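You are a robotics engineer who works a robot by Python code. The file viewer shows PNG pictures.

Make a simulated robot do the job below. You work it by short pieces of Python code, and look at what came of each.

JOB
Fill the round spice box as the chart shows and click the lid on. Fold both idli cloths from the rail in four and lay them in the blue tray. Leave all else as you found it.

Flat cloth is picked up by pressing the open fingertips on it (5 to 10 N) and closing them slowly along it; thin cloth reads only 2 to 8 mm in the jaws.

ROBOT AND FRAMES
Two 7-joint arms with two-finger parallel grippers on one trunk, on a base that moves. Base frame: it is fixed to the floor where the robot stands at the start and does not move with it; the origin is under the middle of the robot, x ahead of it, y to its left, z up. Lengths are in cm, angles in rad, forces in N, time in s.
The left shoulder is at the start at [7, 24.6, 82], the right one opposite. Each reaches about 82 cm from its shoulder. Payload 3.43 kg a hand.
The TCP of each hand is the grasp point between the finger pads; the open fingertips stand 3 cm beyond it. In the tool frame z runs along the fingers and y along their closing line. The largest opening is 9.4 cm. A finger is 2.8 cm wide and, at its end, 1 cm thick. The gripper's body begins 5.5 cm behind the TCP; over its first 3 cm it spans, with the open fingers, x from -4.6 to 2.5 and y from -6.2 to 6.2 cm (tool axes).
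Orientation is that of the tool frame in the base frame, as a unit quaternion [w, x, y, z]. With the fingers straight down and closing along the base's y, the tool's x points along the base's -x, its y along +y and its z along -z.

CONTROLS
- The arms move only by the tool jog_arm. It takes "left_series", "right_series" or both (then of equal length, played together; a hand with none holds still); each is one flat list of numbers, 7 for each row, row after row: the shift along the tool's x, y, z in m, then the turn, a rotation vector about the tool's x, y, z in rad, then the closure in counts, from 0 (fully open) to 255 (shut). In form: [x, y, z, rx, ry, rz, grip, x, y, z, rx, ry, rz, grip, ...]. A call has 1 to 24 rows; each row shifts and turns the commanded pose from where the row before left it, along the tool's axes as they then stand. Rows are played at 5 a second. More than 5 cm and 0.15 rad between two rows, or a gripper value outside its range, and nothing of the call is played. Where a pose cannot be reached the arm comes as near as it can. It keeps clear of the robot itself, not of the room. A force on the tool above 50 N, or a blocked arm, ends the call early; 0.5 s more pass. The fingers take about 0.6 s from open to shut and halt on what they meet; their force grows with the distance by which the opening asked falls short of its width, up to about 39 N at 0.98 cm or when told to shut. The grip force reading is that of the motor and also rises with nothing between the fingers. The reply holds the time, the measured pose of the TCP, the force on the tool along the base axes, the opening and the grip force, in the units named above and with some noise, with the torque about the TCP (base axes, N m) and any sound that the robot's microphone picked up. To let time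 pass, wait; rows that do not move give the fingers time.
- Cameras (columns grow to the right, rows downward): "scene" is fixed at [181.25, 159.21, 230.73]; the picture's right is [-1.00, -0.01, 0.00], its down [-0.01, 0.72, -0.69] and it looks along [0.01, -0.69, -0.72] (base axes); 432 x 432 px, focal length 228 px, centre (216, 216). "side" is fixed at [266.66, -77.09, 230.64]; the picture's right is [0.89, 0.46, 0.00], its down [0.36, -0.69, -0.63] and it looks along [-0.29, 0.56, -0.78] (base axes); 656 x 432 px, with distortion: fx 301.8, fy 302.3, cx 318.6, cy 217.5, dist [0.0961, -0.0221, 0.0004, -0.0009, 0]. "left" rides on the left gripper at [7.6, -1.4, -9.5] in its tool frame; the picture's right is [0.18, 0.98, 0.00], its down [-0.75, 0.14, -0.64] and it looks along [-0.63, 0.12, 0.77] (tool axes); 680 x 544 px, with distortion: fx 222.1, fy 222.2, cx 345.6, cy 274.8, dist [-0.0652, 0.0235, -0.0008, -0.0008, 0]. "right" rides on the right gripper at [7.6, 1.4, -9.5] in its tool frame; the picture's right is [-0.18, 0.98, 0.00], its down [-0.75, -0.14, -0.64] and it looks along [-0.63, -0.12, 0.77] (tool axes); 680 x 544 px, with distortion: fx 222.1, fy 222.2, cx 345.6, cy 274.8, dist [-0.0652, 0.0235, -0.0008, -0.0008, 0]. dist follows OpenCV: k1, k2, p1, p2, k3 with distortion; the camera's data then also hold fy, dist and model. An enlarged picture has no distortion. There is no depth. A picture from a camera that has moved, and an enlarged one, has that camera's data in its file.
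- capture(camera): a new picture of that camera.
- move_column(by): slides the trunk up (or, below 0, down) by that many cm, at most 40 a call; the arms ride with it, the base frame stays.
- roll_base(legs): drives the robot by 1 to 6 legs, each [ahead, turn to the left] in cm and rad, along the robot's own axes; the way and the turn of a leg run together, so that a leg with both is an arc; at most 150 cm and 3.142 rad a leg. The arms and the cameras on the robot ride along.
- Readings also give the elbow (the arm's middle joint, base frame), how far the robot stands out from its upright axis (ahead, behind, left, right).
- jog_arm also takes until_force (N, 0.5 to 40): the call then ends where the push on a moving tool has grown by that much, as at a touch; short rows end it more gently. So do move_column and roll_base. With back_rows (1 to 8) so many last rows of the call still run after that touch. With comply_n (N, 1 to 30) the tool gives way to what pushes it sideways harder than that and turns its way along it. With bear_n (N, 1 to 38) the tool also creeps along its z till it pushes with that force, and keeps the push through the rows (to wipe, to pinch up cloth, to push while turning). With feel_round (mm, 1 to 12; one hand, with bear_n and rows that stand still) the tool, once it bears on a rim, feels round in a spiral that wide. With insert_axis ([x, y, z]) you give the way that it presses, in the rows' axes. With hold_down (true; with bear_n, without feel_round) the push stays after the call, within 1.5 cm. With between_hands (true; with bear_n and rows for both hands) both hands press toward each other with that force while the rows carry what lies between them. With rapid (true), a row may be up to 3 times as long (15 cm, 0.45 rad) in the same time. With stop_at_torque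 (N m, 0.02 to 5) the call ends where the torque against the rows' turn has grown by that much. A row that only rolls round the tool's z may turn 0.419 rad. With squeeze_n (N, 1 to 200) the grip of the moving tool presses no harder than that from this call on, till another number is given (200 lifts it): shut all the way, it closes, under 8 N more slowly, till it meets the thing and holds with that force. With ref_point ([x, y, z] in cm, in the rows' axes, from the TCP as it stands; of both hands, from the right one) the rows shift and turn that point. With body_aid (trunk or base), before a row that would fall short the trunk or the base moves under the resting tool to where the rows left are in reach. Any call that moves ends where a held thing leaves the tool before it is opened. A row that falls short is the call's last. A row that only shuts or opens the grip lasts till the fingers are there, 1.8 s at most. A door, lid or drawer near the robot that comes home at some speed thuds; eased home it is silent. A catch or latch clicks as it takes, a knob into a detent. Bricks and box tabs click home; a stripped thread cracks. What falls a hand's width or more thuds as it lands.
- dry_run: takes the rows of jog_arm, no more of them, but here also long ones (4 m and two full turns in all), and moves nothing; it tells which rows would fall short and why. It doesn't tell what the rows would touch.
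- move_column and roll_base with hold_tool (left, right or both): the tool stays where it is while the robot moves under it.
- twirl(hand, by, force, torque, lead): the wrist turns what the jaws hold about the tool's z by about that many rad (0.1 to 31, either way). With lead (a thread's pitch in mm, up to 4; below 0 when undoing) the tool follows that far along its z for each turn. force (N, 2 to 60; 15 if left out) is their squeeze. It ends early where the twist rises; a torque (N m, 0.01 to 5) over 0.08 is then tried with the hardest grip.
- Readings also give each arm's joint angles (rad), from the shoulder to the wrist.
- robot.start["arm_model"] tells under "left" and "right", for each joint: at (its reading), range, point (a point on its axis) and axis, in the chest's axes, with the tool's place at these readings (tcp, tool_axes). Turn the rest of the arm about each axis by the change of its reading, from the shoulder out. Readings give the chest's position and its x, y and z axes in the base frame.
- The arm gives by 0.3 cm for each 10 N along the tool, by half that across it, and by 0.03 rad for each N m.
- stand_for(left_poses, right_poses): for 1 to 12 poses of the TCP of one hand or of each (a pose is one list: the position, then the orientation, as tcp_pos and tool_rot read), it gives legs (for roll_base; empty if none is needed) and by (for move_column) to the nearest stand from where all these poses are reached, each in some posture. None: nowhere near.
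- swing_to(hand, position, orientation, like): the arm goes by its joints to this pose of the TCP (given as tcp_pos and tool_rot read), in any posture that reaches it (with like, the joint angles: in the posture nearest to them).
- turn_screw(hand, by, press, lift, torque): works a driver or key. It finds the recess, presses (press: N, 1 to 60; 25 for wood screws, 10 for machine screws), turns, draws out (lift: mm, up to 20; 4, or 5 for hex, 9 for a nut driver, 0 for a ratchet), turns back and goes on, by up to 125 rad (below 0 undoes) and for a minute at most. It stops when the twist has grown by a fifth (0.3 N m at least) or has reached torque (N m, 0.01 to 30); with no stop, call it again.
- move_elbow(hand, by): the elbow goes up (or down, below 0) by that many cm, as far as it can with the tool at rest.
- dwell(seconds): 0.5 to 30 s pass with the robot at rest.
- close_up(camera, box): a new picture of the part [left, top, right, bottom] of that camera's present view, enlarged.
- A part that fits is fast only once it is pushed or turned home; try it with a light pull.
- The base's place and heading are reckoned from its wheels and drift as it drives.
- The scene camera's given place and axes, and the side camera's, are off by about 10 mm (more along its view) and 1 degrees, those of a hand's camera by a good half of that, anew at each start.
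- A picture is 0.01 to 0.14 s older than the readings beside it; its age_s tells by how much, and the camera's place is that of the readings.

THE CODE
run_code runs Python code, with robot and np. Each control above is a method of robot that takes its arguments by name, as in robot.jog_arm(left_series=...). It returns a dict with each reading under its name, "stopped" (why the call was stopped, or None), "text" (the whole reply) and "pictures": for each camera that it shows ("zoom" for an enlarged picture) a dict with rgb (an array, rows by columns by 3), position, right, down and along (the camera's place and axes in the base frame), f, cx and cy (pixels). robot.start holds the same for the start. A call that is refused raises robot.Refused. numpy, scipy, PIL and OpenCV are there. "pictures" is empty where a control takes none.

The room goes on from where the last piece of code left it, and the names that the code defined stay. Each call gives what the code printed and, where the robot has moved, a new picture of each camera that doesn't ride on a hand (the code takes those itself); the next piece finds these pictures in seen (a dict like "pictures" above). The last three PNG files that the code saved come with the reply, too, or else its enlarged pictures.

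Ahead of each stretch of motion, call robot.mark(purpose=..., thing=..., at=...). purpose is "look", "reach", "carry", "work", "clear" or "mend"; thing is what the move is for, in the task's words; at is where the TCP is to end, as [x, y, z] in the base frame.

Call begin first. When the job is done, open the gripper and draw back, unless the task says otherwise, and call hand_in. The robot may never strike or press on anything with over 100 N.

Request:
begin()

```text
The code runs in /workdir/runs/start0.
t: 0.0
left_tcp_pos: [45.35, 37.25, 98.86]
left_tool_rot: [0.001, 0.0, 1.0, 0.0]
left_ft_force: [0.0, 0.0, 0.0]
left_moment: [0.0, 0.0, 0.0]
left_opening: 9.4
left_gripper_force: 0.1
left_joint angles: [2.777, -0.274, -0.824, 1.262, 1.267, -2.246, 0.155]
left_elbow: [19.0, 18.9, 107.9]
right_tcp_pos: [35.38, -5.98, 93.32]
right_tool_rot: [-0.001, -0.001, 1.0, 0.001]
right_ft_force: [0.0, 0.0, 0.0]
right_moment: [0.0, 0.0, 0.0]
right_opening: 9.4
right_gripper_force: 0.0
right_joint angles: [2.621, 0.482, 1.306, 1.712, 0.101, -2.126, 1.904]
right_elbow: [21.1, -35.5, 105.1]
trunk travel left (down, up): [-40.0, 44.0]
robot x, y, heading: [0.16, 0.21, -0.001]
stands out: [50.0, 27.0, 44.0, 42.0]
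chest position: [0.01, 0.0, 82.03]
chest axes: [[1.0, 0.0, -0.0001], [0.0, 1.0, 0.0], [0.0001, 0.0, 1.0]]
at 0 s; pictures: scene, side
```

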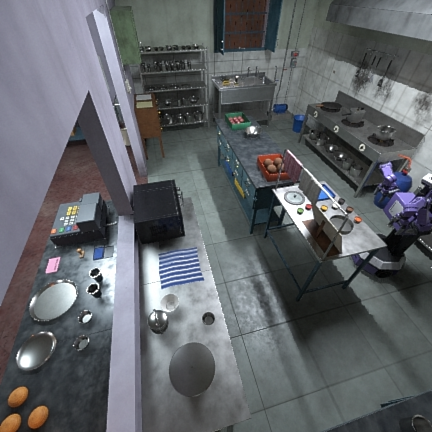

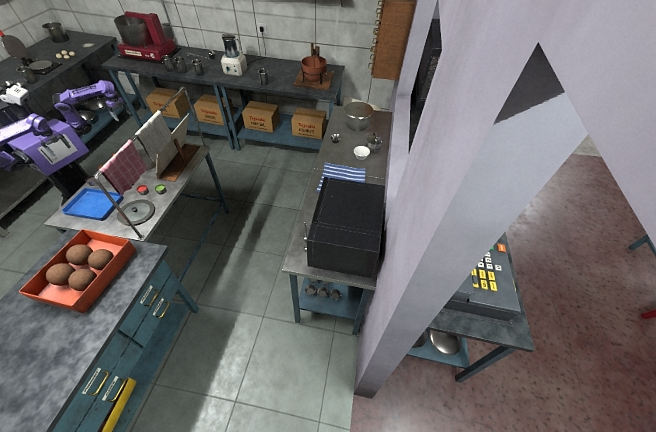

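```python
from PIL import Image
import cv2
def save(p,name,scale=1):
    a=p['rgb'] if isinstance(p,dict) else p
    im=Image.fromarray(np.asarray(a).astype(np.uint8))
    if scale!=1: im=im.resize((int(im.width*scale),int(im.height*scale)),Image.LANCZOS)
    im.save(name)
print(robot.start.keys())
r=robot.close_up(camera='scene',box=[265,140,405,280]); print(r['text']); z1=r['pictures']['zoom']; save(z1,'z1.png'); print(z1['rgb'].shape)
r=robot.close_up(camera='side',box=[50,80,230,260]); z2=r['pictures']['zoom']; save(z2,'z2.png');print(z2['rgb'].shape)
print(robot.start['arm_model'])
```

```text
dict_keys(['stopped', 'text', 't', 'left_tcp_pos', 'left_tool_rot', 'left_ft_force', 'left_moment', 'left_opening', 'left_gripper_force', 'left_joint angles', 'left_elbow', 'right_tcp_pos', 'right_tool_rot', 'right_ft_force', 'right_moment', 'right_opening', 'right_gripper_force', 'right_joint angles', 'right_elbow', 'trunk travel left (down, up)', 'robot x, y, heading', 'stands out', 'chest position', 'chest axes', 'pictures', 'arm_model'])
3.09 times; it has an f, cx and cy of its own
(432, 432, 3)
(437, 656, 3)
{'left': {'at': [2.77717, -0.27419, -0.82449, 1.26152, 1.26693, -2.24694, 0.15533], 'range': [[-1.15192, 2.96706], [-0.40143, 2.56563], [-2.56563, 2.56563], [0.03491, 2.51327], [-2.86234, 2.86234], [-2.86234, 2.86234], [-3.00197, 3.00197]], 'point': [[6.99, 17.7, 0.01], [6.99, 24.62, 0.01], [9.97, 22.27, 7.82], [19.02, 18.88, 25.88], [27.66, 23.8, 30.83], [45.31, 37.23, 35.84], [45.32, 37.24, 30.34]], 'axis': [[0.0, -1.0, 0.0], [-0.9343, 0.0, 0.3564], [-0.3431, 0.2708, -0.8994], [-0.6204, 0.6536, 0.4334], [-0.7762, -0.5907, -0.2203], [-0.1349, -0.8557, 0.4996], [-0.0011, -0.0005, 1.0]], 'slides': [False, False, False, False, False, False, False], 'tcp': [45.33, 37.24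, 16.84], 'tool_axes': [[-1.0, 0.0005, -0.0011], [0.0005, 1.0, 0.0005], [0.0011, 0.0005, -1.0]]}, 'right': {'at': [2.62114, 0.48189, 1.30498, 1.71217, 0.10175, -2.12651, 1.90381], 'range': [[-1.15192, 2.96706], [-0.40143, 2.56563], [-2.56563, 2.56563], [0.03491, 2.51327], [-2.86234, 2.86234], [-2.86234, 2.86234], [-3.00197, 3.00197]], 'point': [[6.99, -17.71, 0.01], [6.99, -24.63, 0.01], [10.82, -28.66, 6.68], [21.08, -35.52, 23.03], [26.67, -26.76, 26.96], [35.4, -6.03, 30.3], [35.39, -6.01, 24.8]], 'axis': [[0.0, -1.0, 0.0], [0.8676, 0.0, -0.4972], [0.4406, -0.4635, 0.7688], [-0.7766, 0.2327, 0.5854], [0.3837, 0.9117, 0.1466], [0.817, 0.2853, -0.5011], [-0.0019, 0.0021, -1.0]], 'slides': [False, False, False, False, False, False, False], 'tcp': [35.36, -5.99, 11.3], 'tool_axes': [[-1.0, -0.0016, 0.0019], [-0.0016, 1.0, 0.0021], [-0.0019, 0.0021, -1.0]]}}
at 0 s; pictures: z1.png, z2.png
```

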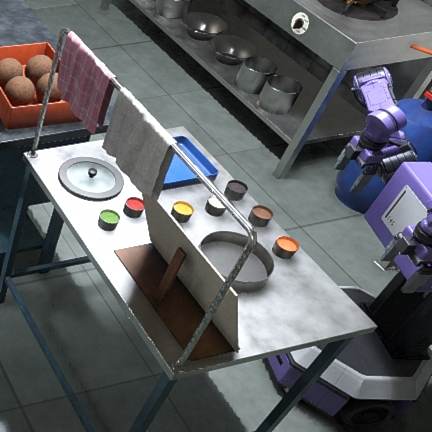

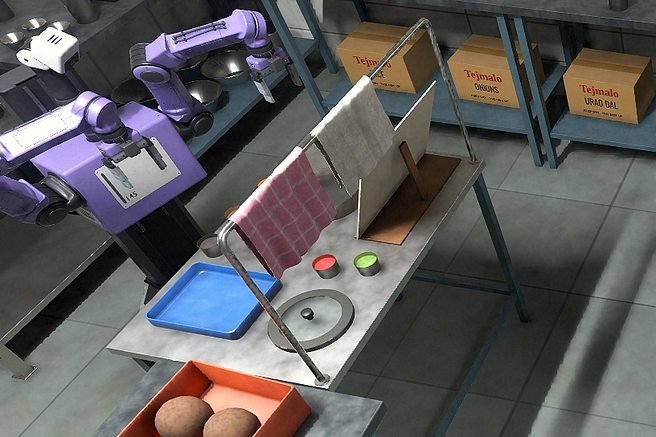

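```python
L0=robot.capture(camera='left')['pictures']['left']; R0=robot.capture(camera='right')['pictures']['right']
save(L0,'L0.png',1.5); save(R0,'R0.png',1.5)
for p in (L0,R0): print({k:v for k,v in p.items() if k!='rgb'})
```

```text
{'position': array([ 37.8 ,  35.84, 108.49]), 'right': array([-1.831e-01,  9.831e-01,  7.000e-04]), 'down': array([0.7523, 0.1397, 0.6439]), 'along': array([ 0.6329,  0.1183, -0.7652]), 'f': 222.1, 'cx': 345.6, 'cy': 274.8, 'fy': 222.2, 'dist': array([-0.0652,  0.0235, -0.0008, -0.0008,  0.    ]), 'model': 'radial', 'age_s': 0.043}
{'position': array([ 27.81,  -4.56, 102.82]), 'right': array([0.1833, 0.9831, 0.0026]), 'down': array([ 0.7542, -0.1422,  0.6411]), 'along': array([ 0.6306, -0.1156, -0.7674]), 'f': 222.1, 'cx': 345.6, 'cy': 274.8, 'fy': 222.2, 'dist': array([-0.0652,  0.0235, -0.0008, -0.0008,  0.    ]), 'model': 'radial', 'age_s': 0.03}
at 0 s; pictures: L0.png, R0.png
```

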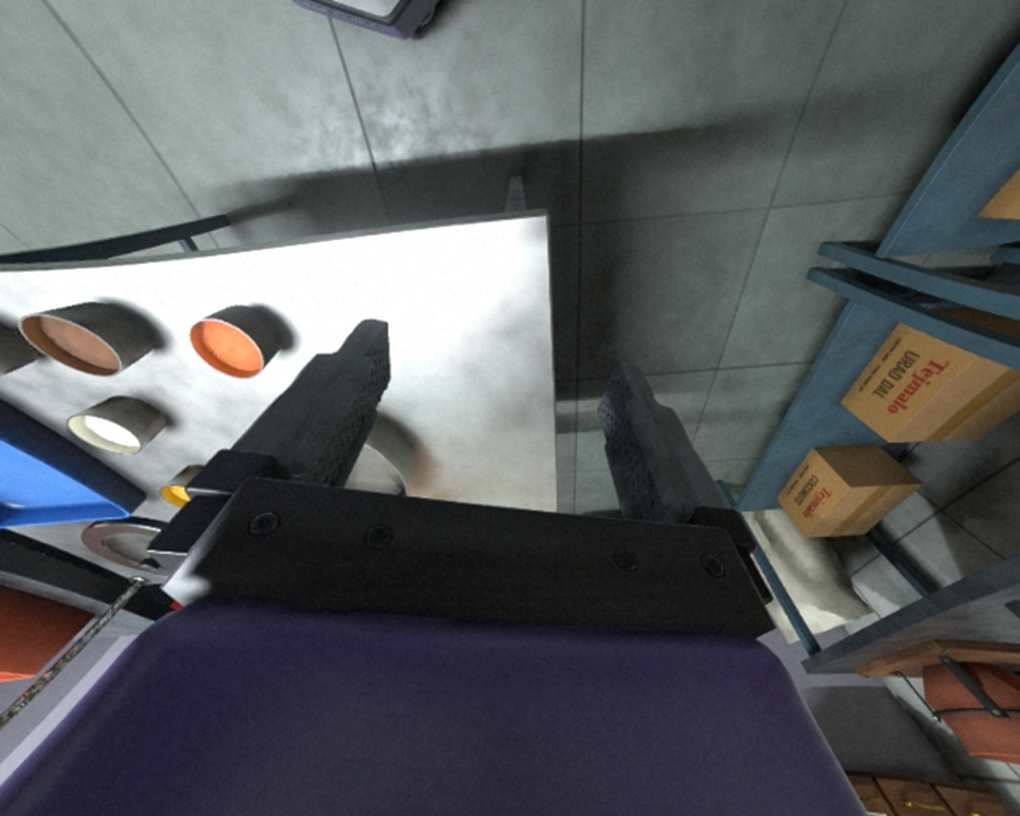

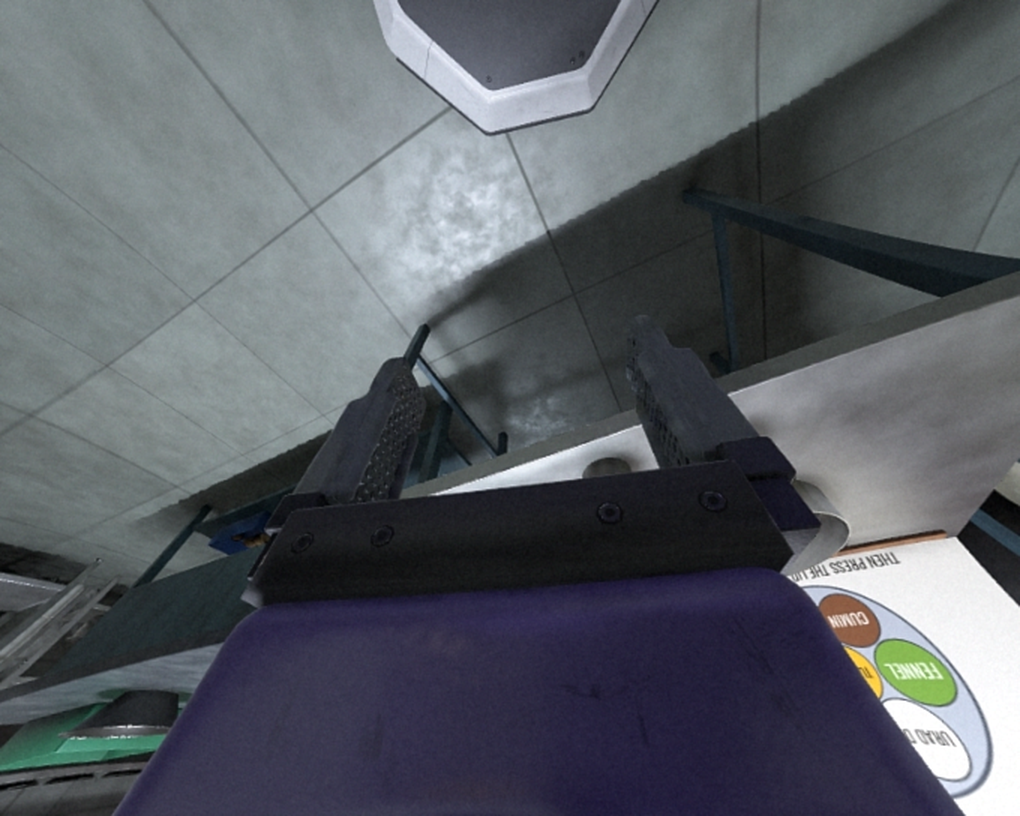

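```python
def cu(cam,box,name=None,scale=1):
    p=robot.close_up(camera=cam,box=box)['pictures']['zoom']
    if name: save(p,name,scale)
    return p
A=cu('scene',[300,180,372,252],'a.png',2)
B=cu('scene',[268,145,340,217],'b.png',2)
C=cu('side',[58,135,168,245],'c.png',1.5)
for p in (A,B,C): print(p['rgb'].shape,{k:v for k,v in p.items() if k!='rgb'})
```

```text
(432, 432, 3) {'position': array([181.25, 159.21, 230.73]), 'right': array([-1.    , -0.0081,  0.    ]), 'down': array([-0.0058,  0.7197, -0.6943]), 'along': array([ 0.0056, -0.6943, -0.7197]), 'f': 1365.7, 'cx': -504.0, 'cy': 216.0, 'age_s': 0.055}
(432, 432, 3) {'position': array([181.25, 159.21, 230.73]), 'right': array([-1.    , -0.0081,  0.    ]), 'down': array([-0.0058,  0.7197, -0.6943]), 'along': array([ 0.0056, -0.6943, -0.7197]), 'f': 1365.7, 'cx': -312.0, 'cy': 426.0, 'age_s': 0.055}
(437, 656, 3) {'position': array([266.66, -77.09, 230.64]), 'right': array([0.8881, 0.4597, 0.    ]), 'down': array([ 0.3583, -0.6922, -0.6265]), 'along': array([-0.288 ,  0.5563, -0.7795]), 'f': 1234.6, 'cx': 1131.7, 'cy': 327.7, 'age_s': 0.046}
at 0 s; pictures: a.png, b.png, c.png
```

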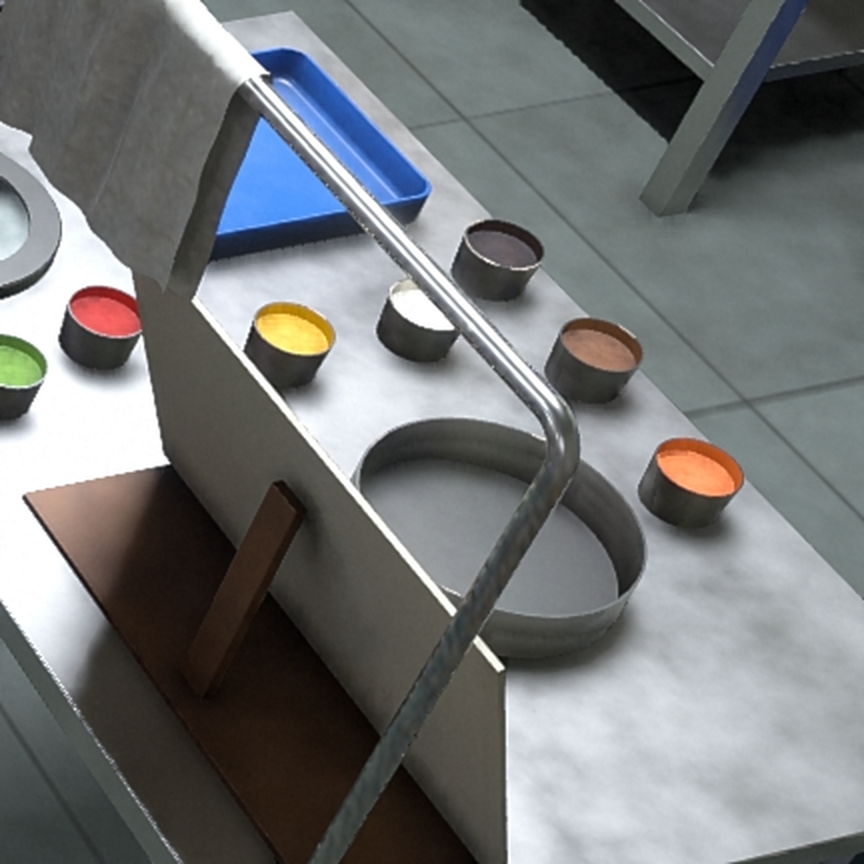

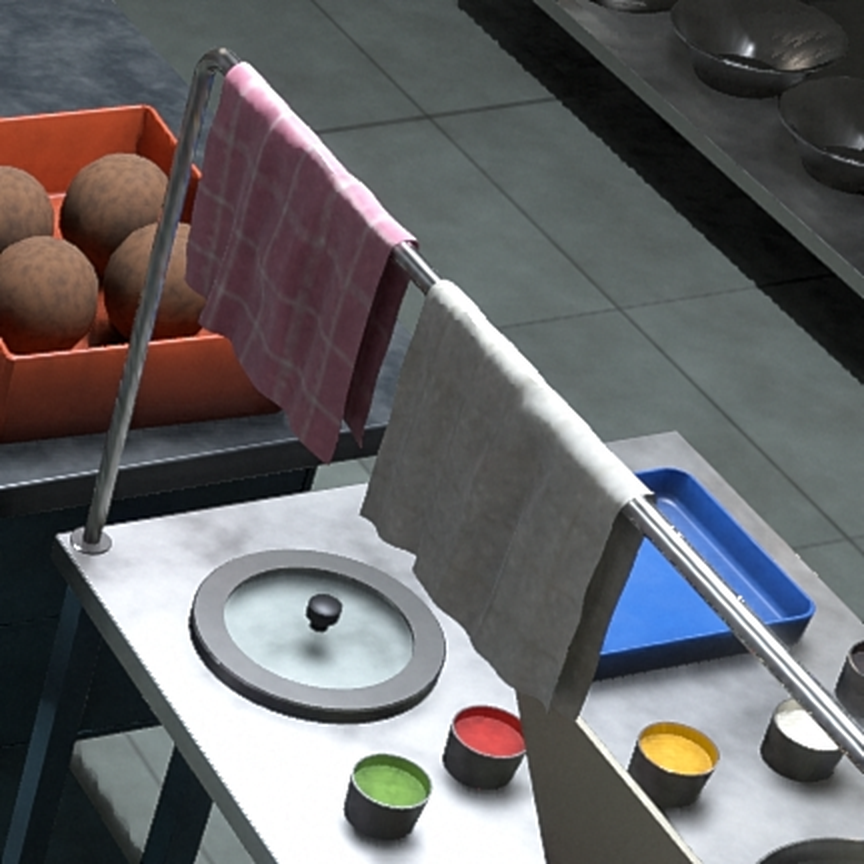

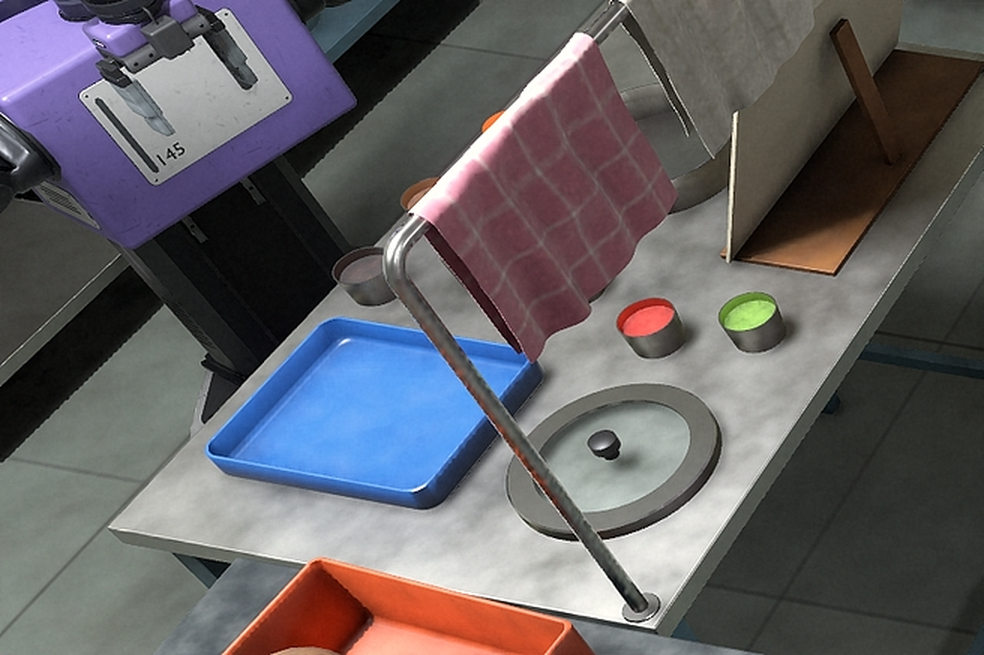

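```python
from scipy.spatial.transform import Rotation as Rot
from scipy.optimize import least_squares
np.set_printoptions(precision=2,suppress=True,linewidth=150)
def cam_R(p):
    M=np.array([p['right'],p['down'],p['along']],float)
    U,_,Vt=np.linalg.svd(M); return U@Vt
def Kd(p):
    K=np.array([[p['f'],0,p['cx']],[0,p.get('fy',p['f']),p['cy']],[0,0,1]],float)
    d=np.array(p.get('dist',np.zeros(5)),float) if p.get('dist') is not None else np.zeros(5)
    return K,d
def ray(p,u,v):
    K,d=Kd(p)
    n=cv2.undistortPointsIter(np.array([[[u,v]]],float),K,d,None,None,(cv2.TERM_CRITERIA_COUNT|cv2.TERM_CRITERIA_EPS,100,1e-10))[0,0]
    w=cam_R(p).T@np.array([n[0],n[1],1.]); return np.array(p['position'],float),w/np.linalg.norm(w)
def onz(p,u,v,z):
    o,d=ray(p,u,v); return o+d*(z-o[2])/d[2]
def proj(p,X):
    X=np.atleast_2d(np.array(X,float)); K,d=Kd(p)
    c=(X-np.array(p['position']))@cam_R(p).T
    x=c[:,0]/c[:,2]; y=c[:,1]/c[:,2]; r2=x*x+y*y
    k=1+d[0]*r2+d[1]*r2*r2+d[4]*r2**3
    xd=x*k+2*d[2]*x*y+d[3]*(r2+2*x*x); yd=y*k+d[2]*(r2+2*y*y)+2*d[3]*x*y
    return np.stack([K[0,0]*xd+K[0,2],K[1,1]*yd+K[1,2]],1)
def tri(obs):
    Am=np.zeros((3,3)); b=np.zeros(3); rs=[]
    for p,u,v in obs:
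        o,d=ray(p,u,v); M=np.eye(3)-np.outer(d,d); Am+=M; b+=M@o; rs.append((o,M))
    X=np.linalg.solve(Am,b); return X,[round(float(np.linalg.norm(M@(X-o))),2) for o,M in rs]
pts={'knob':[(B,324/2,606/2),(C,604/1.5,440/1.5)],
'green':[(B,390/2,779/2),(C,749/1.5,311/1.5)],
'red':[(B,488/2,732/2),(C,646/1.5,317/1.5)],
'railfootR':[(B,91/2,542/2),(C,641/1.5,607/1.5)],
'mustard':[(A,503/2,244/2),(C,362/1.5,265/1.5)],
'table near right':[(B,677/2,432/2),(C,108/1.5,528/1.5)],
'easel base':[(A,24/2,495/2),(C,836/1.5,273/1.5)],
'pink top R':[(B,238/2,63/2),(C,417/1.5,211/1.5)],
'pink top L':[(B,408/2,240/2),(C,584/1.5,34/1.5)],
'pink far bottom L':[(B,330/2,462/2),(C,675/1.5,200/1.5)],
'pink far bottom R':[(B,187/2,284/2),(C,535/1.5,361/1.5)],
}
for k,o in pts.items(): print(k,*tri(o))
print(tri([(A,698/2,467/2),(L0,226/1.5,347/1.5)]), tri([(A,601/2,345/2),(L0,70/1.5,345/1.5)]))
```

```text
knob [102.71 -16.55  78.97] [0.18, 0.18]
green [102.57   4.71  79.36] [0.21, 0.21]
red [92.94 -1.25 79.1 ] [0.03, 0.03]
railfootR [119.5  -29.43  75.1 ] [0.3, 0.3]
mustard [ 57.17 -10.28  78.84] [0.31, 0.31]
table near right [ 60.88 -47.78  74.12] [0.28, 0.28]
easel base [103.1   16.05  75.77] [0.26, 0.26]
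pink top R [118.92 -24.18 125.24] [0.29, 0.29]
pink top L [112.31  -0.86 125.21] [0.39, 0.39]
pink far bottom L [112.67  -1.46 105.65] [0.48, 0.48]
pink far bottom R [118.82 -23.51 106.23] [0.34, 0.34]
(array([54.75, 16.41, 83.37]), [2.34, 2.34]) (array([56.85,  4.33, 83.88]), [2.04, 2.04])
at 0 s; pictures: none, as the robot has not moved
```

```python
Rz=cu('right',[490,330,680,544]); save(np.rot90(Rz['rgb'],2),'a.png',1.5)
Lz=cu('left',[0,170,220,380],'b.png',1.5)
S1=cu('scene',[360,160,432,232],'c.png',2)
print(Rz['rgb'].shape,Lz['rgb'].shape)
```

```text
(545, 680, 3) (545, 680, 3)
at 0 s; pictures: a.png, b.png, c.png
```

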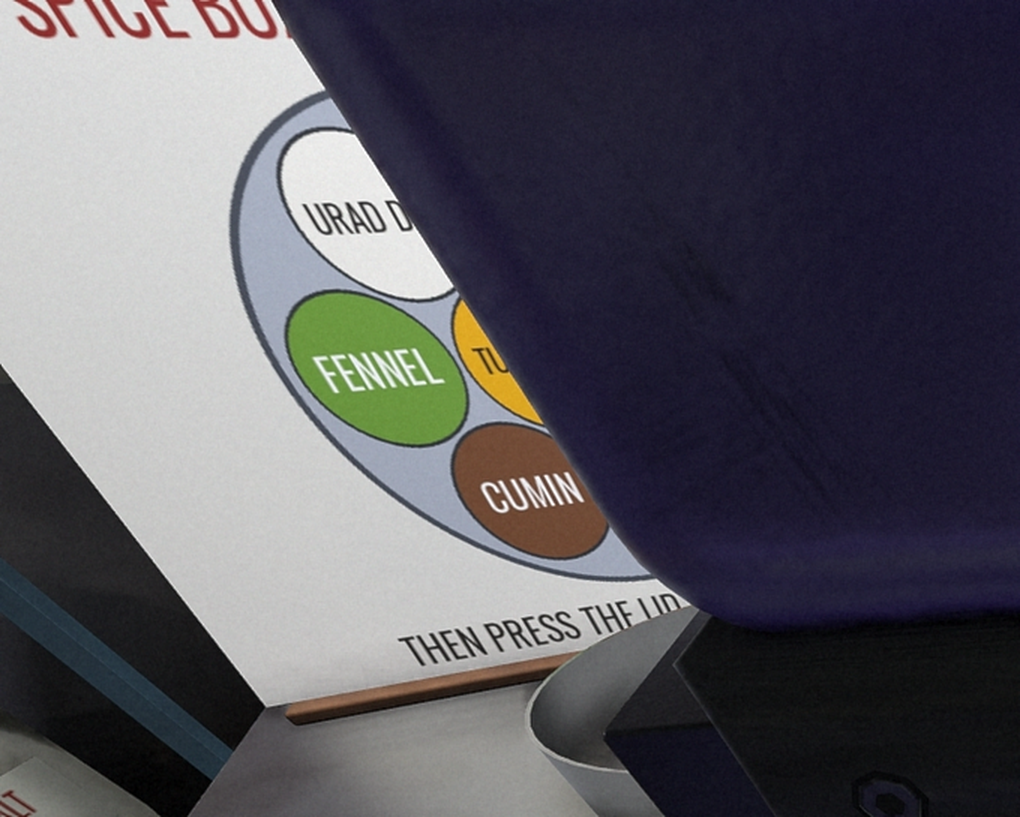

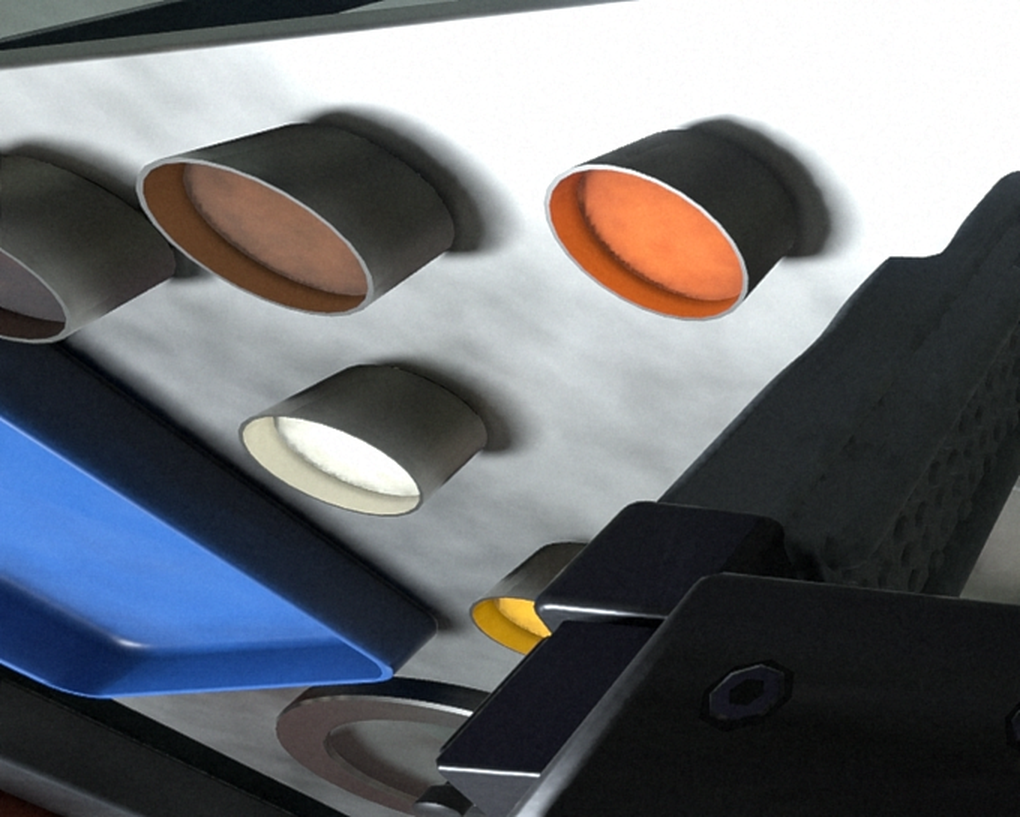

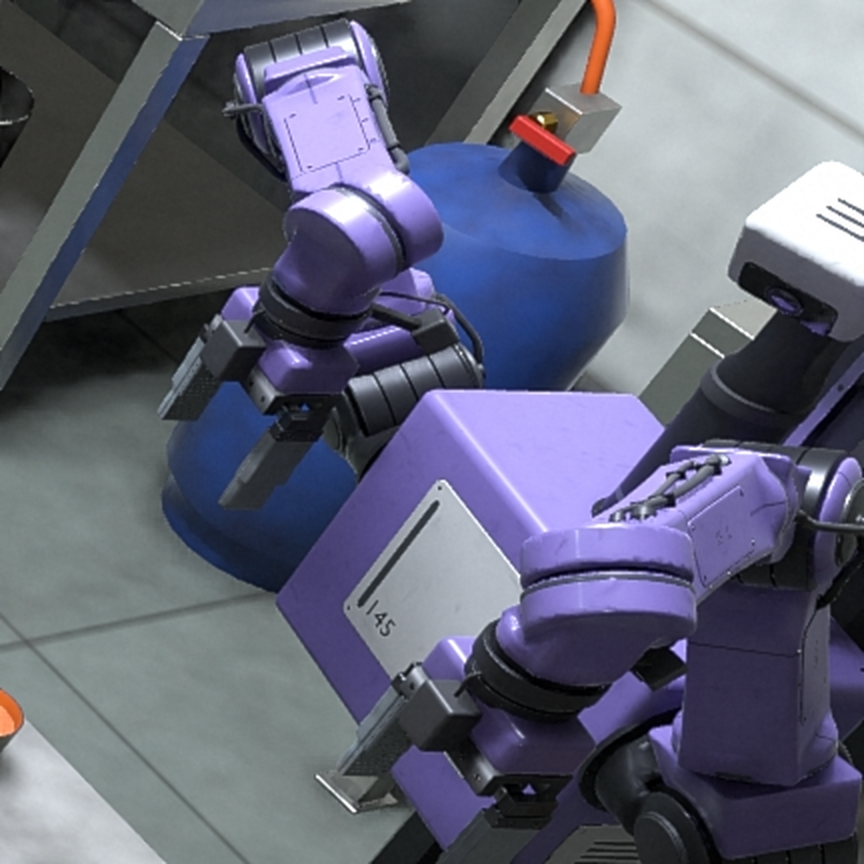

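```python
D=cu('side',[60,75,170,185],'a.png',1.5)
E=cu('scene',[325,205,397,277],'b.png',2)
F=cu('side',[130,85,240,195],'c.png',1.5)
```

```text
at 0 s; pictures: a.png, b.png, c.png
```

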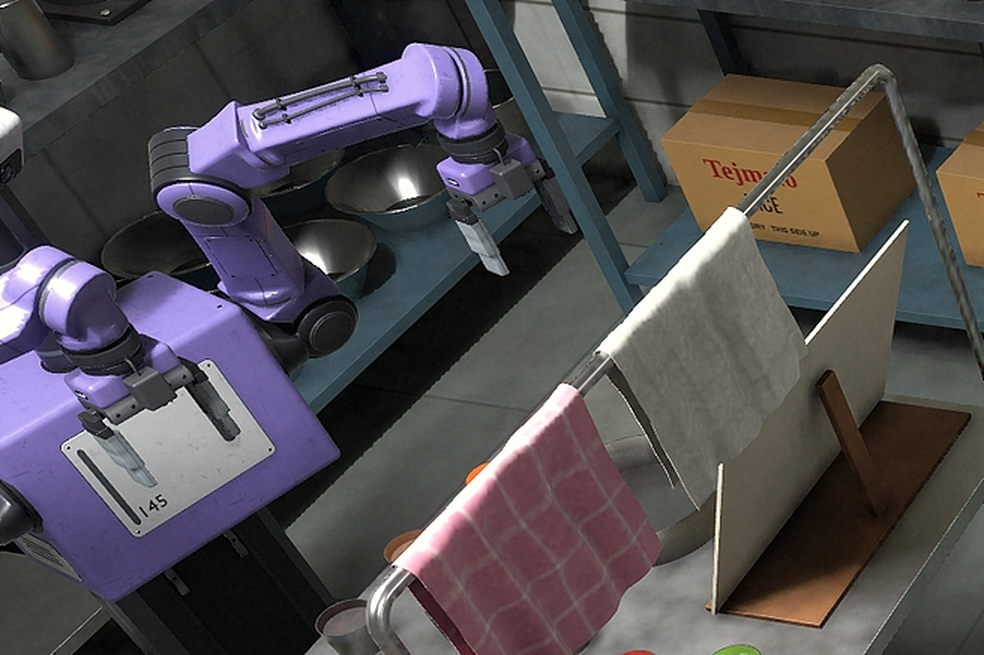

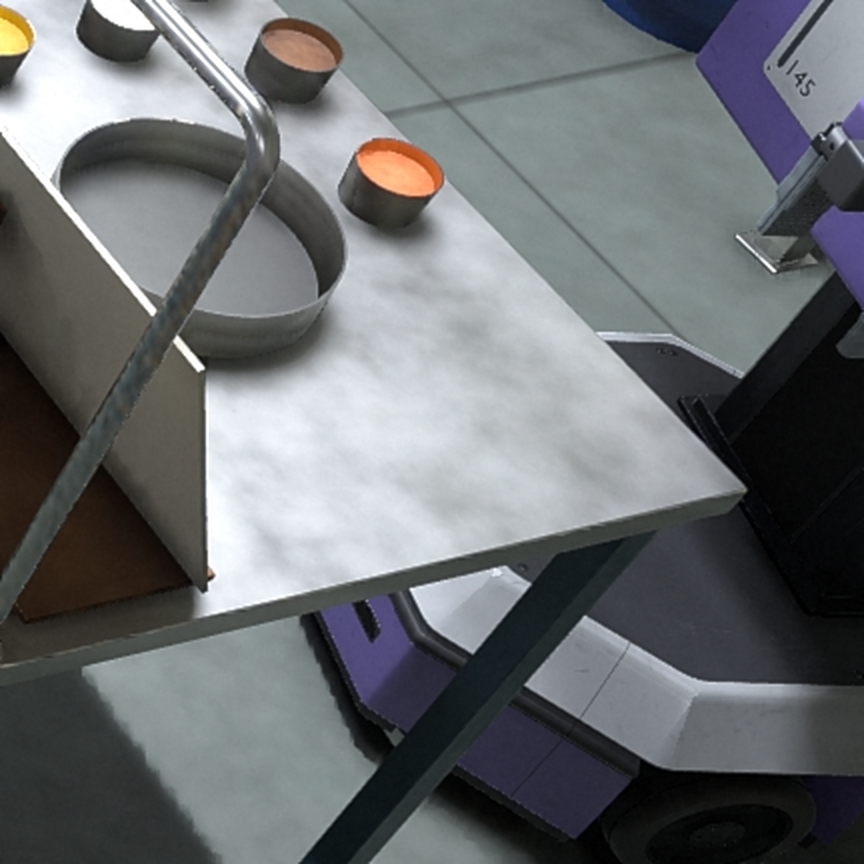

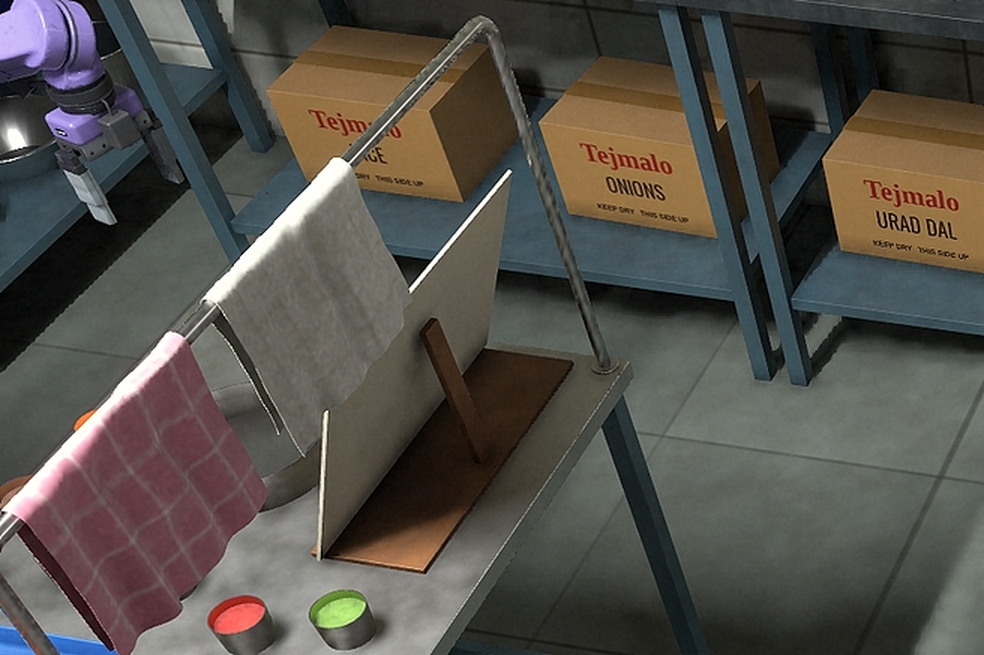

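```python
def corr(p,x):
    q=dict(p); Rm=cam_R(p)@Rot.from_rotvec(x[:3]).as_matrix().T
    q['right'],q['down'],q['along']=Rm; q['position']=np.array(p['position'])+x[3:6]; return q
sc={'A':A,'B':B,'E':E,'S1':S1}; sd={'C':C,'D':D,'F':F}; lf={'L0':L0,'Lz':Lz}; rt={'R0':R0}
cams={**{k:(v,0,2) for k,v in sc.items()},**{k:(v,1,1.5) for k,v in sd.items()},**{k:(v,2,1.5) for k,v in lf.items()},'R0':(R0,3,1.5)}
OBS={'knob':[('B',324,606),('C',604,440)],
'green':[('B',390,779),('C',749,311)],
'red':[('B',488,732),('C',646,317)],
'footR':[('B',91,542),('C',641,607)],
'mustard':[('A',503,244),('C',362,265)],
'tNR':[('B',677,432),('C',108,528)],
'tNL':[('E',746,490),('L0',547,214)],
'tFR':[('B',55,535),('C',660,628)],
'easel':[('A',24,495),('C',836,273)],
'easelL':[('E',22,620),('F',573,361)],
'chartTL':[('E',203,370),('F',510,171)],
'pinkTR':[('B',238,63),('C',417,211)],
'pinkTL':[('B',408,240),('C',584,34)],
'pinkBL':[('B',330,462),('C',675,200)],
'pinkBR':[('B',187,284),('C',535,361)],
'whiteTR':[('B',437,285),('F',207,298)],
'whiteTL':[('B',640,494),('F',342,158)],
'whiteBR':[('B',361,511),('F',303,457)],
'orange':[('A',698,467),('Lz',647,242)],
'cumin':[('A',601,345),('Lz',256,236)],
'yellow':[('A',294,328)],
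'white':[('A',424,301),('Lz',331,464)],
'rr':[('S1',177,418),('D',146,484)],'rl':[('S1',238,506),('D',233,435)],
'lr':[('S1',356,775),('D',500,273)],'ll':[('D',573,231)]}
known={'rr':[35.38,-5.98-5.2,90.32],'rl':[35.38,-5.98+5.2,90.32],'lr':[45.35,37.25-5.2,95.86],'ll':[45.35,37.25+5.2,95.86]}
names=list(OBS)
X0=[]
for n in names:
    o=[(cams[c][0],u/cams[c][2],v/cams[c][2]) for c,u,v in OBS[n]]
    X0.append(known[n] if n in known else (tri(o)[0] if len(o)>1 else onz(*o[0],79)))
def res(x):
    cp=x[:24].reshape(4,6); zt,zc=x[24:26]; P=x[26:].reshape(-1,3); r=[]
    for i,n in enumerate(names):
        for c,u,v in OBS[n]:
            p,k,s=cams[c]; r+=list((proj(corr(p,cp[k]),P[i])[0]-np.array([u+.5,v+.5])/s+.5*0)/1.2)
        if n in known: r+=list((P[i]-known[n])/0.25)
        if n in('tNR','tNL','tFR'): r.append((P[i,2]-zt)/0.1)
        if n in('green','red','mustard','orange','cumin','yellow','white'): r.append((P[i,2]-zc)/0.1)
    for k in range(4):
        f=1 if k<2 else .55
        r+=list(cp[k,:3]/(0.012*f))+list(cp[k,3:]/(1.0*f if k<2 else .3))
    return np.array(r)
s=least_squares(res,np.r_[np.zeros(24),75,79,np.ravel(X0)])
cp=s.x[:24].reshape(4,6); print(np.degrees(cp[:,:3]),cp[:,3:],s.x[24:26],s.cost)
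PT=dict(zip(names,s.x[26:].reshape(-1,3)))
for n in names: print(n,PT[n])
e=PT['tNL']-PT['tNR']; print(np.linalg.norm(e),np.degrees(np.arctan2(e[1],e[0]))-90); e=PT['tFR']-PT['tNR']; print(np.linalg.norm(e),np.degrees(np.arctan2(e[1],e[0])))
```

```text
[[-0.42  0.2   1.34]
 [ 0.51 -0.28  0.25]
 [ 0.28 -0.02  0.27]
 [ 0.    0.   -0.  ]] [[-0.05 -0.36 -0.3 ]
 [-0.59 -0.21 -0.33]
 [-0.08  0.39 -0.07]
 [ 0.   -0.   -0.  ]] [78.18 82.22] 16.298342015645183
knob [107.03 -17.67  82.17]
green [106.33   3.24  82.24]
red [97.12 -2.73 82.22]
footR [123.73 -30.13  78.45]
mustard [ 62.51 -11.94  82.23]
tNR [ 67.25 -48.48  78.16]
tNL [41.91 39.63 78.18]
tFR [126.92 -31.01  78.18]
easel [106.64  14.49  78.73]
easelL [95.72 52.57 78.78]
chartTL [ 95.02  53.58 105.92]
pinkTR [122.99 -25.54 127.4 ]
pinkTL [115.88  -2.6  127.15]
pinkBL [116.3   -2.97 108.  ]
pinkBR [122.89 -24.65 108.78]
whiteTR [114.84   2.31 127.2 ]
whiteTL [108.25  24.95 127.31]
whiteBR [115.35   2.97 108.32]
orange [56.83 12.99 82.22]
cumin [59.07 -0.27 82.23]
yellow [82.7  -1.22 82.22]
white [71.27 -4.75 82.18]
rr [ 35.2  -11.37  90.51]
rl [35.36 -0.88 90.39]
lr [45.45 31.92 95.83]
ll [45.54 42.64 95.72]
91.68709669322948 16.046009773896685
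62.17132572216706 16.32571699069787
at 0 s; pictures: none, as the robot has not moved
```

```python
def SC(p): return corr(p,cp[0])
def SD(p): return corr(p,cp[1])
TH=np.radians(16.2); O=np.array([67.25,-48.48,0]); RT=Rot.from_euler('z',TH).as_matrix()
def toT(X): return (np.array(X)-O)@RT
def toB(U): return np.array(U)@RT.T+O
for n in names: print(n,toT(PT[n]))
def ortho(p,z,u0,u1,v0,v1,s=15,grid=5,toB_=None):
    f=toB_ or toB
    us=np.arange(u1,u0,-1/s); vs=np.arange(v1,v0,-1/s)
    UU,VV=np.meshgrid(us,vs,indexing='ij')
    X=f(np.stack([UU.ravel(),VV.ravel(),np.full(UU.size,z)],1))
    uv=proj(p,X).reshape(UU.shape+(2,)).astype(np.float32)-.5
    c=((X-np.array(p['position']))@cam_R(p).T); bad=((c[:,2]<=0)|(np.hypot(c[:,0],c[:,1])>2.4*c[:,2])).reshape(UU.shape)
    uv[bad]=-10
    im=cv2.remap(np.ascontiguousarray(p['rgb']),uv[...,0],uv[...,1],cv2.INTER_CUBIC)
    if grid:
        ov=im.copy()
        for u in np.arange(np.ceil(u0/grid)*grid,u1,grid):
            y=int(round((u1-u)*s)); cv2.line(ov,(0,y),(im.shape[1],y),(0,255,255),1); cv2.putText(im,'%g'%u,(2,y-2),0,.45,(255,0,0),1); cv2.putText(ov,'%g'%u,(2,y-2),0,.45,(255,0,0),1)
        for v in np.arange(np.ceil(v0/grid)*grid,v1,grid):
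            x=int(round((v1-v)*s)); cv2.line(ov,(x,0),(x,im.shape[0]),(0,255,255),1); cv2.putText(im,'%g'%v,(x+2,12),0,.45,(255,0,0),1); cv2.putText(ov,'%g'%v,(x+2,12),0,.45,(255,0,0),1)
        im=cv2.addWeighted(im,.7,ov,.3,0)
    return im
save(ortho(SC(A),82.2,-3,45,25,80,18),'a.png')
save(ortho(SD(C),81,-3,65,-3,55,14),'b.png')
G=cu('side',[20,110,130,220],'c.png',1.5)
```

```text
knob [46.79 18.49 82.17]
green [51.95 38.76 82.24]
red [41.45 35.6  82.22]
footR [59.36  1.87 78.45]
mustard [ 5.64 36.41 82.23]
tNR [ 0.   -0.   78.16]
tNL [ 0.25 91.68 78.18]
tFR [62.17  0.13 78.18]
easel [55.39 49.48 78.73]
easelL [55.53 89.1  78.78]
chartTL [ 55.14  90.27 105.92]
pinkTR [ 59.93   6.48 127.4 ]
pinkTL [ 59.5   30.49 127.15]
pinkBL [ 59.8   30.02 108.  ]
pinkBR [ 60.08   7.36 108.78]
whiteTR [ 59.87  35.49 127.2 ]
whiteTL [ 59.86  59.07 127.31]
whiteBR [ 60.54  35.99 108.32]
orange [ 7.14 61.94 82.22]
cumin [ 5.59 48.58 82.23]
yellow [28.02 41.07 82.22]
white [16.06 40.87 82.18]
rr [-20.42  44.58  90.51]
rl [-17.35  54.6   90.39]
lr [ 1.5  83.29 95.83]
ll [ 4.57 93.56 95.72]
at 0 s; pictures: a.png, b.png, c.png
```

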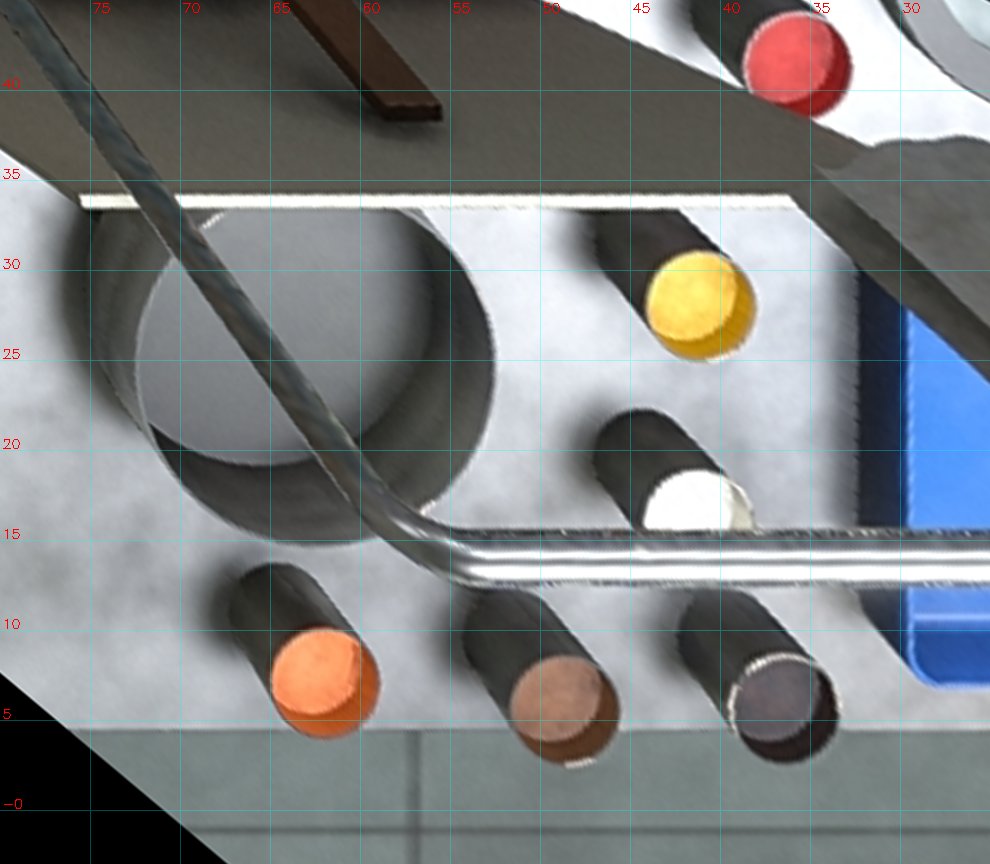

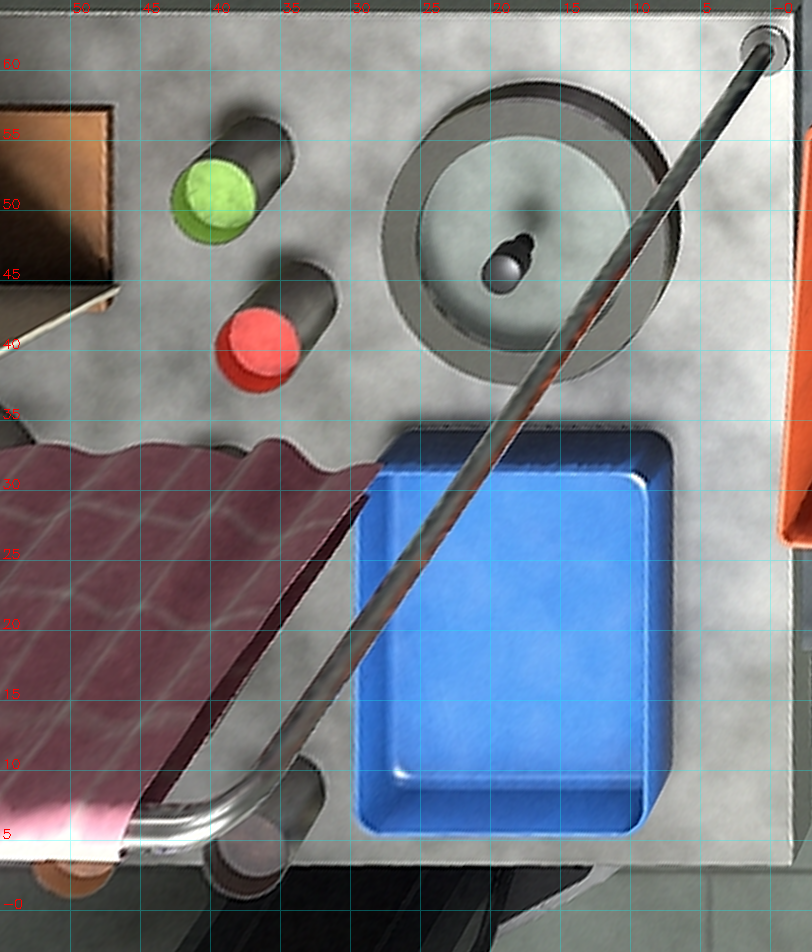

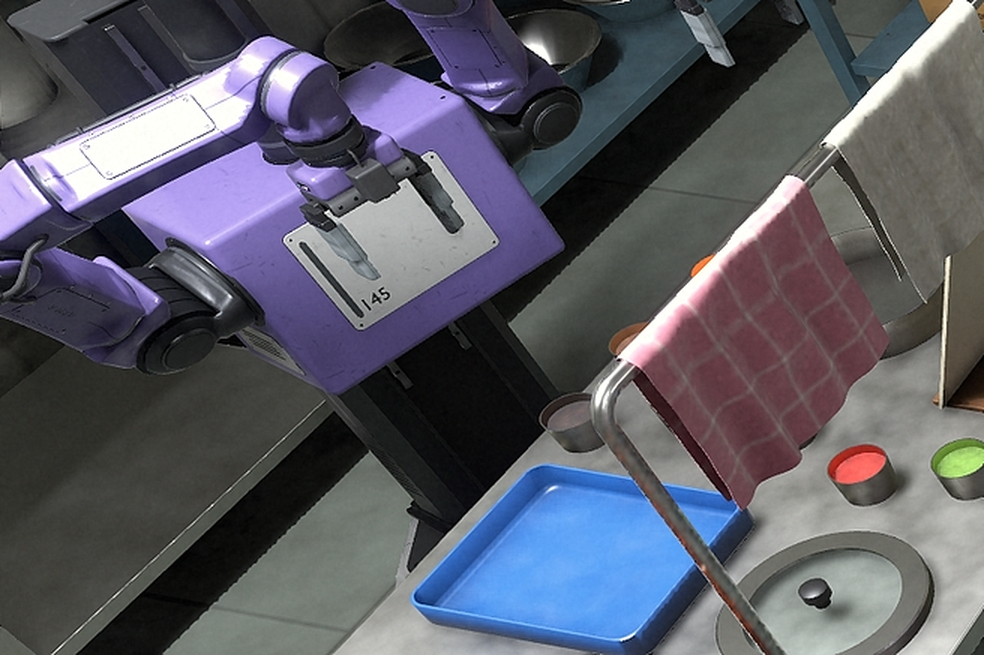

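```python
def T2(a,b): return tri([(SC(a[0]),a[1]/2,a[2]/2),(SD(b[0]),b[1]/1.5,b[2]/1.5)])
print('chest top FR',T2((S1,429,392),(G,208,247)))
print('chest bot FR',T2((S1,277,600),(G,330,395)))
H=cu('scene',[340,200,432,292],'a.png',2)
I=cu('side',[0,90,150,240],'b.png',1.5)
J=cu('right',[200,0,500,240],'c.png',1.5)
for nm,(u,v) in {'base front':(490,133),'b2':(592,110),'b3':(398,62)}.items():
    print(nm,[onz(R0,u/1.5,v/1.5,z) for z in (15,25,30)])
```

```text
chest top FR (array([ 12.63, -16.35,  89.71]), [0.07, 0.07])
chest bot FR (array([ 11.99, -16.82,  66.28]), [0.24, 0.24])
base front [array([25.21, -9.76, 15.  ]), array([25.5 , -9.17, 25.  ]), array([25.65, -8.88, 30.  ])]
b2 [array([25.35, 11.16, 15.  ]), array([25.63,  9.37, 25.  ]), array([25.77,  8.47, 30.  ])]
b3 [array([ 11.97, -24.23,  15.  ]), array([ 13.77, -21.99,  25.  ]), array([ 14.68, -20.87,  30.  ])]
at 0 s; pictures: a.png, b.png, c.png
```

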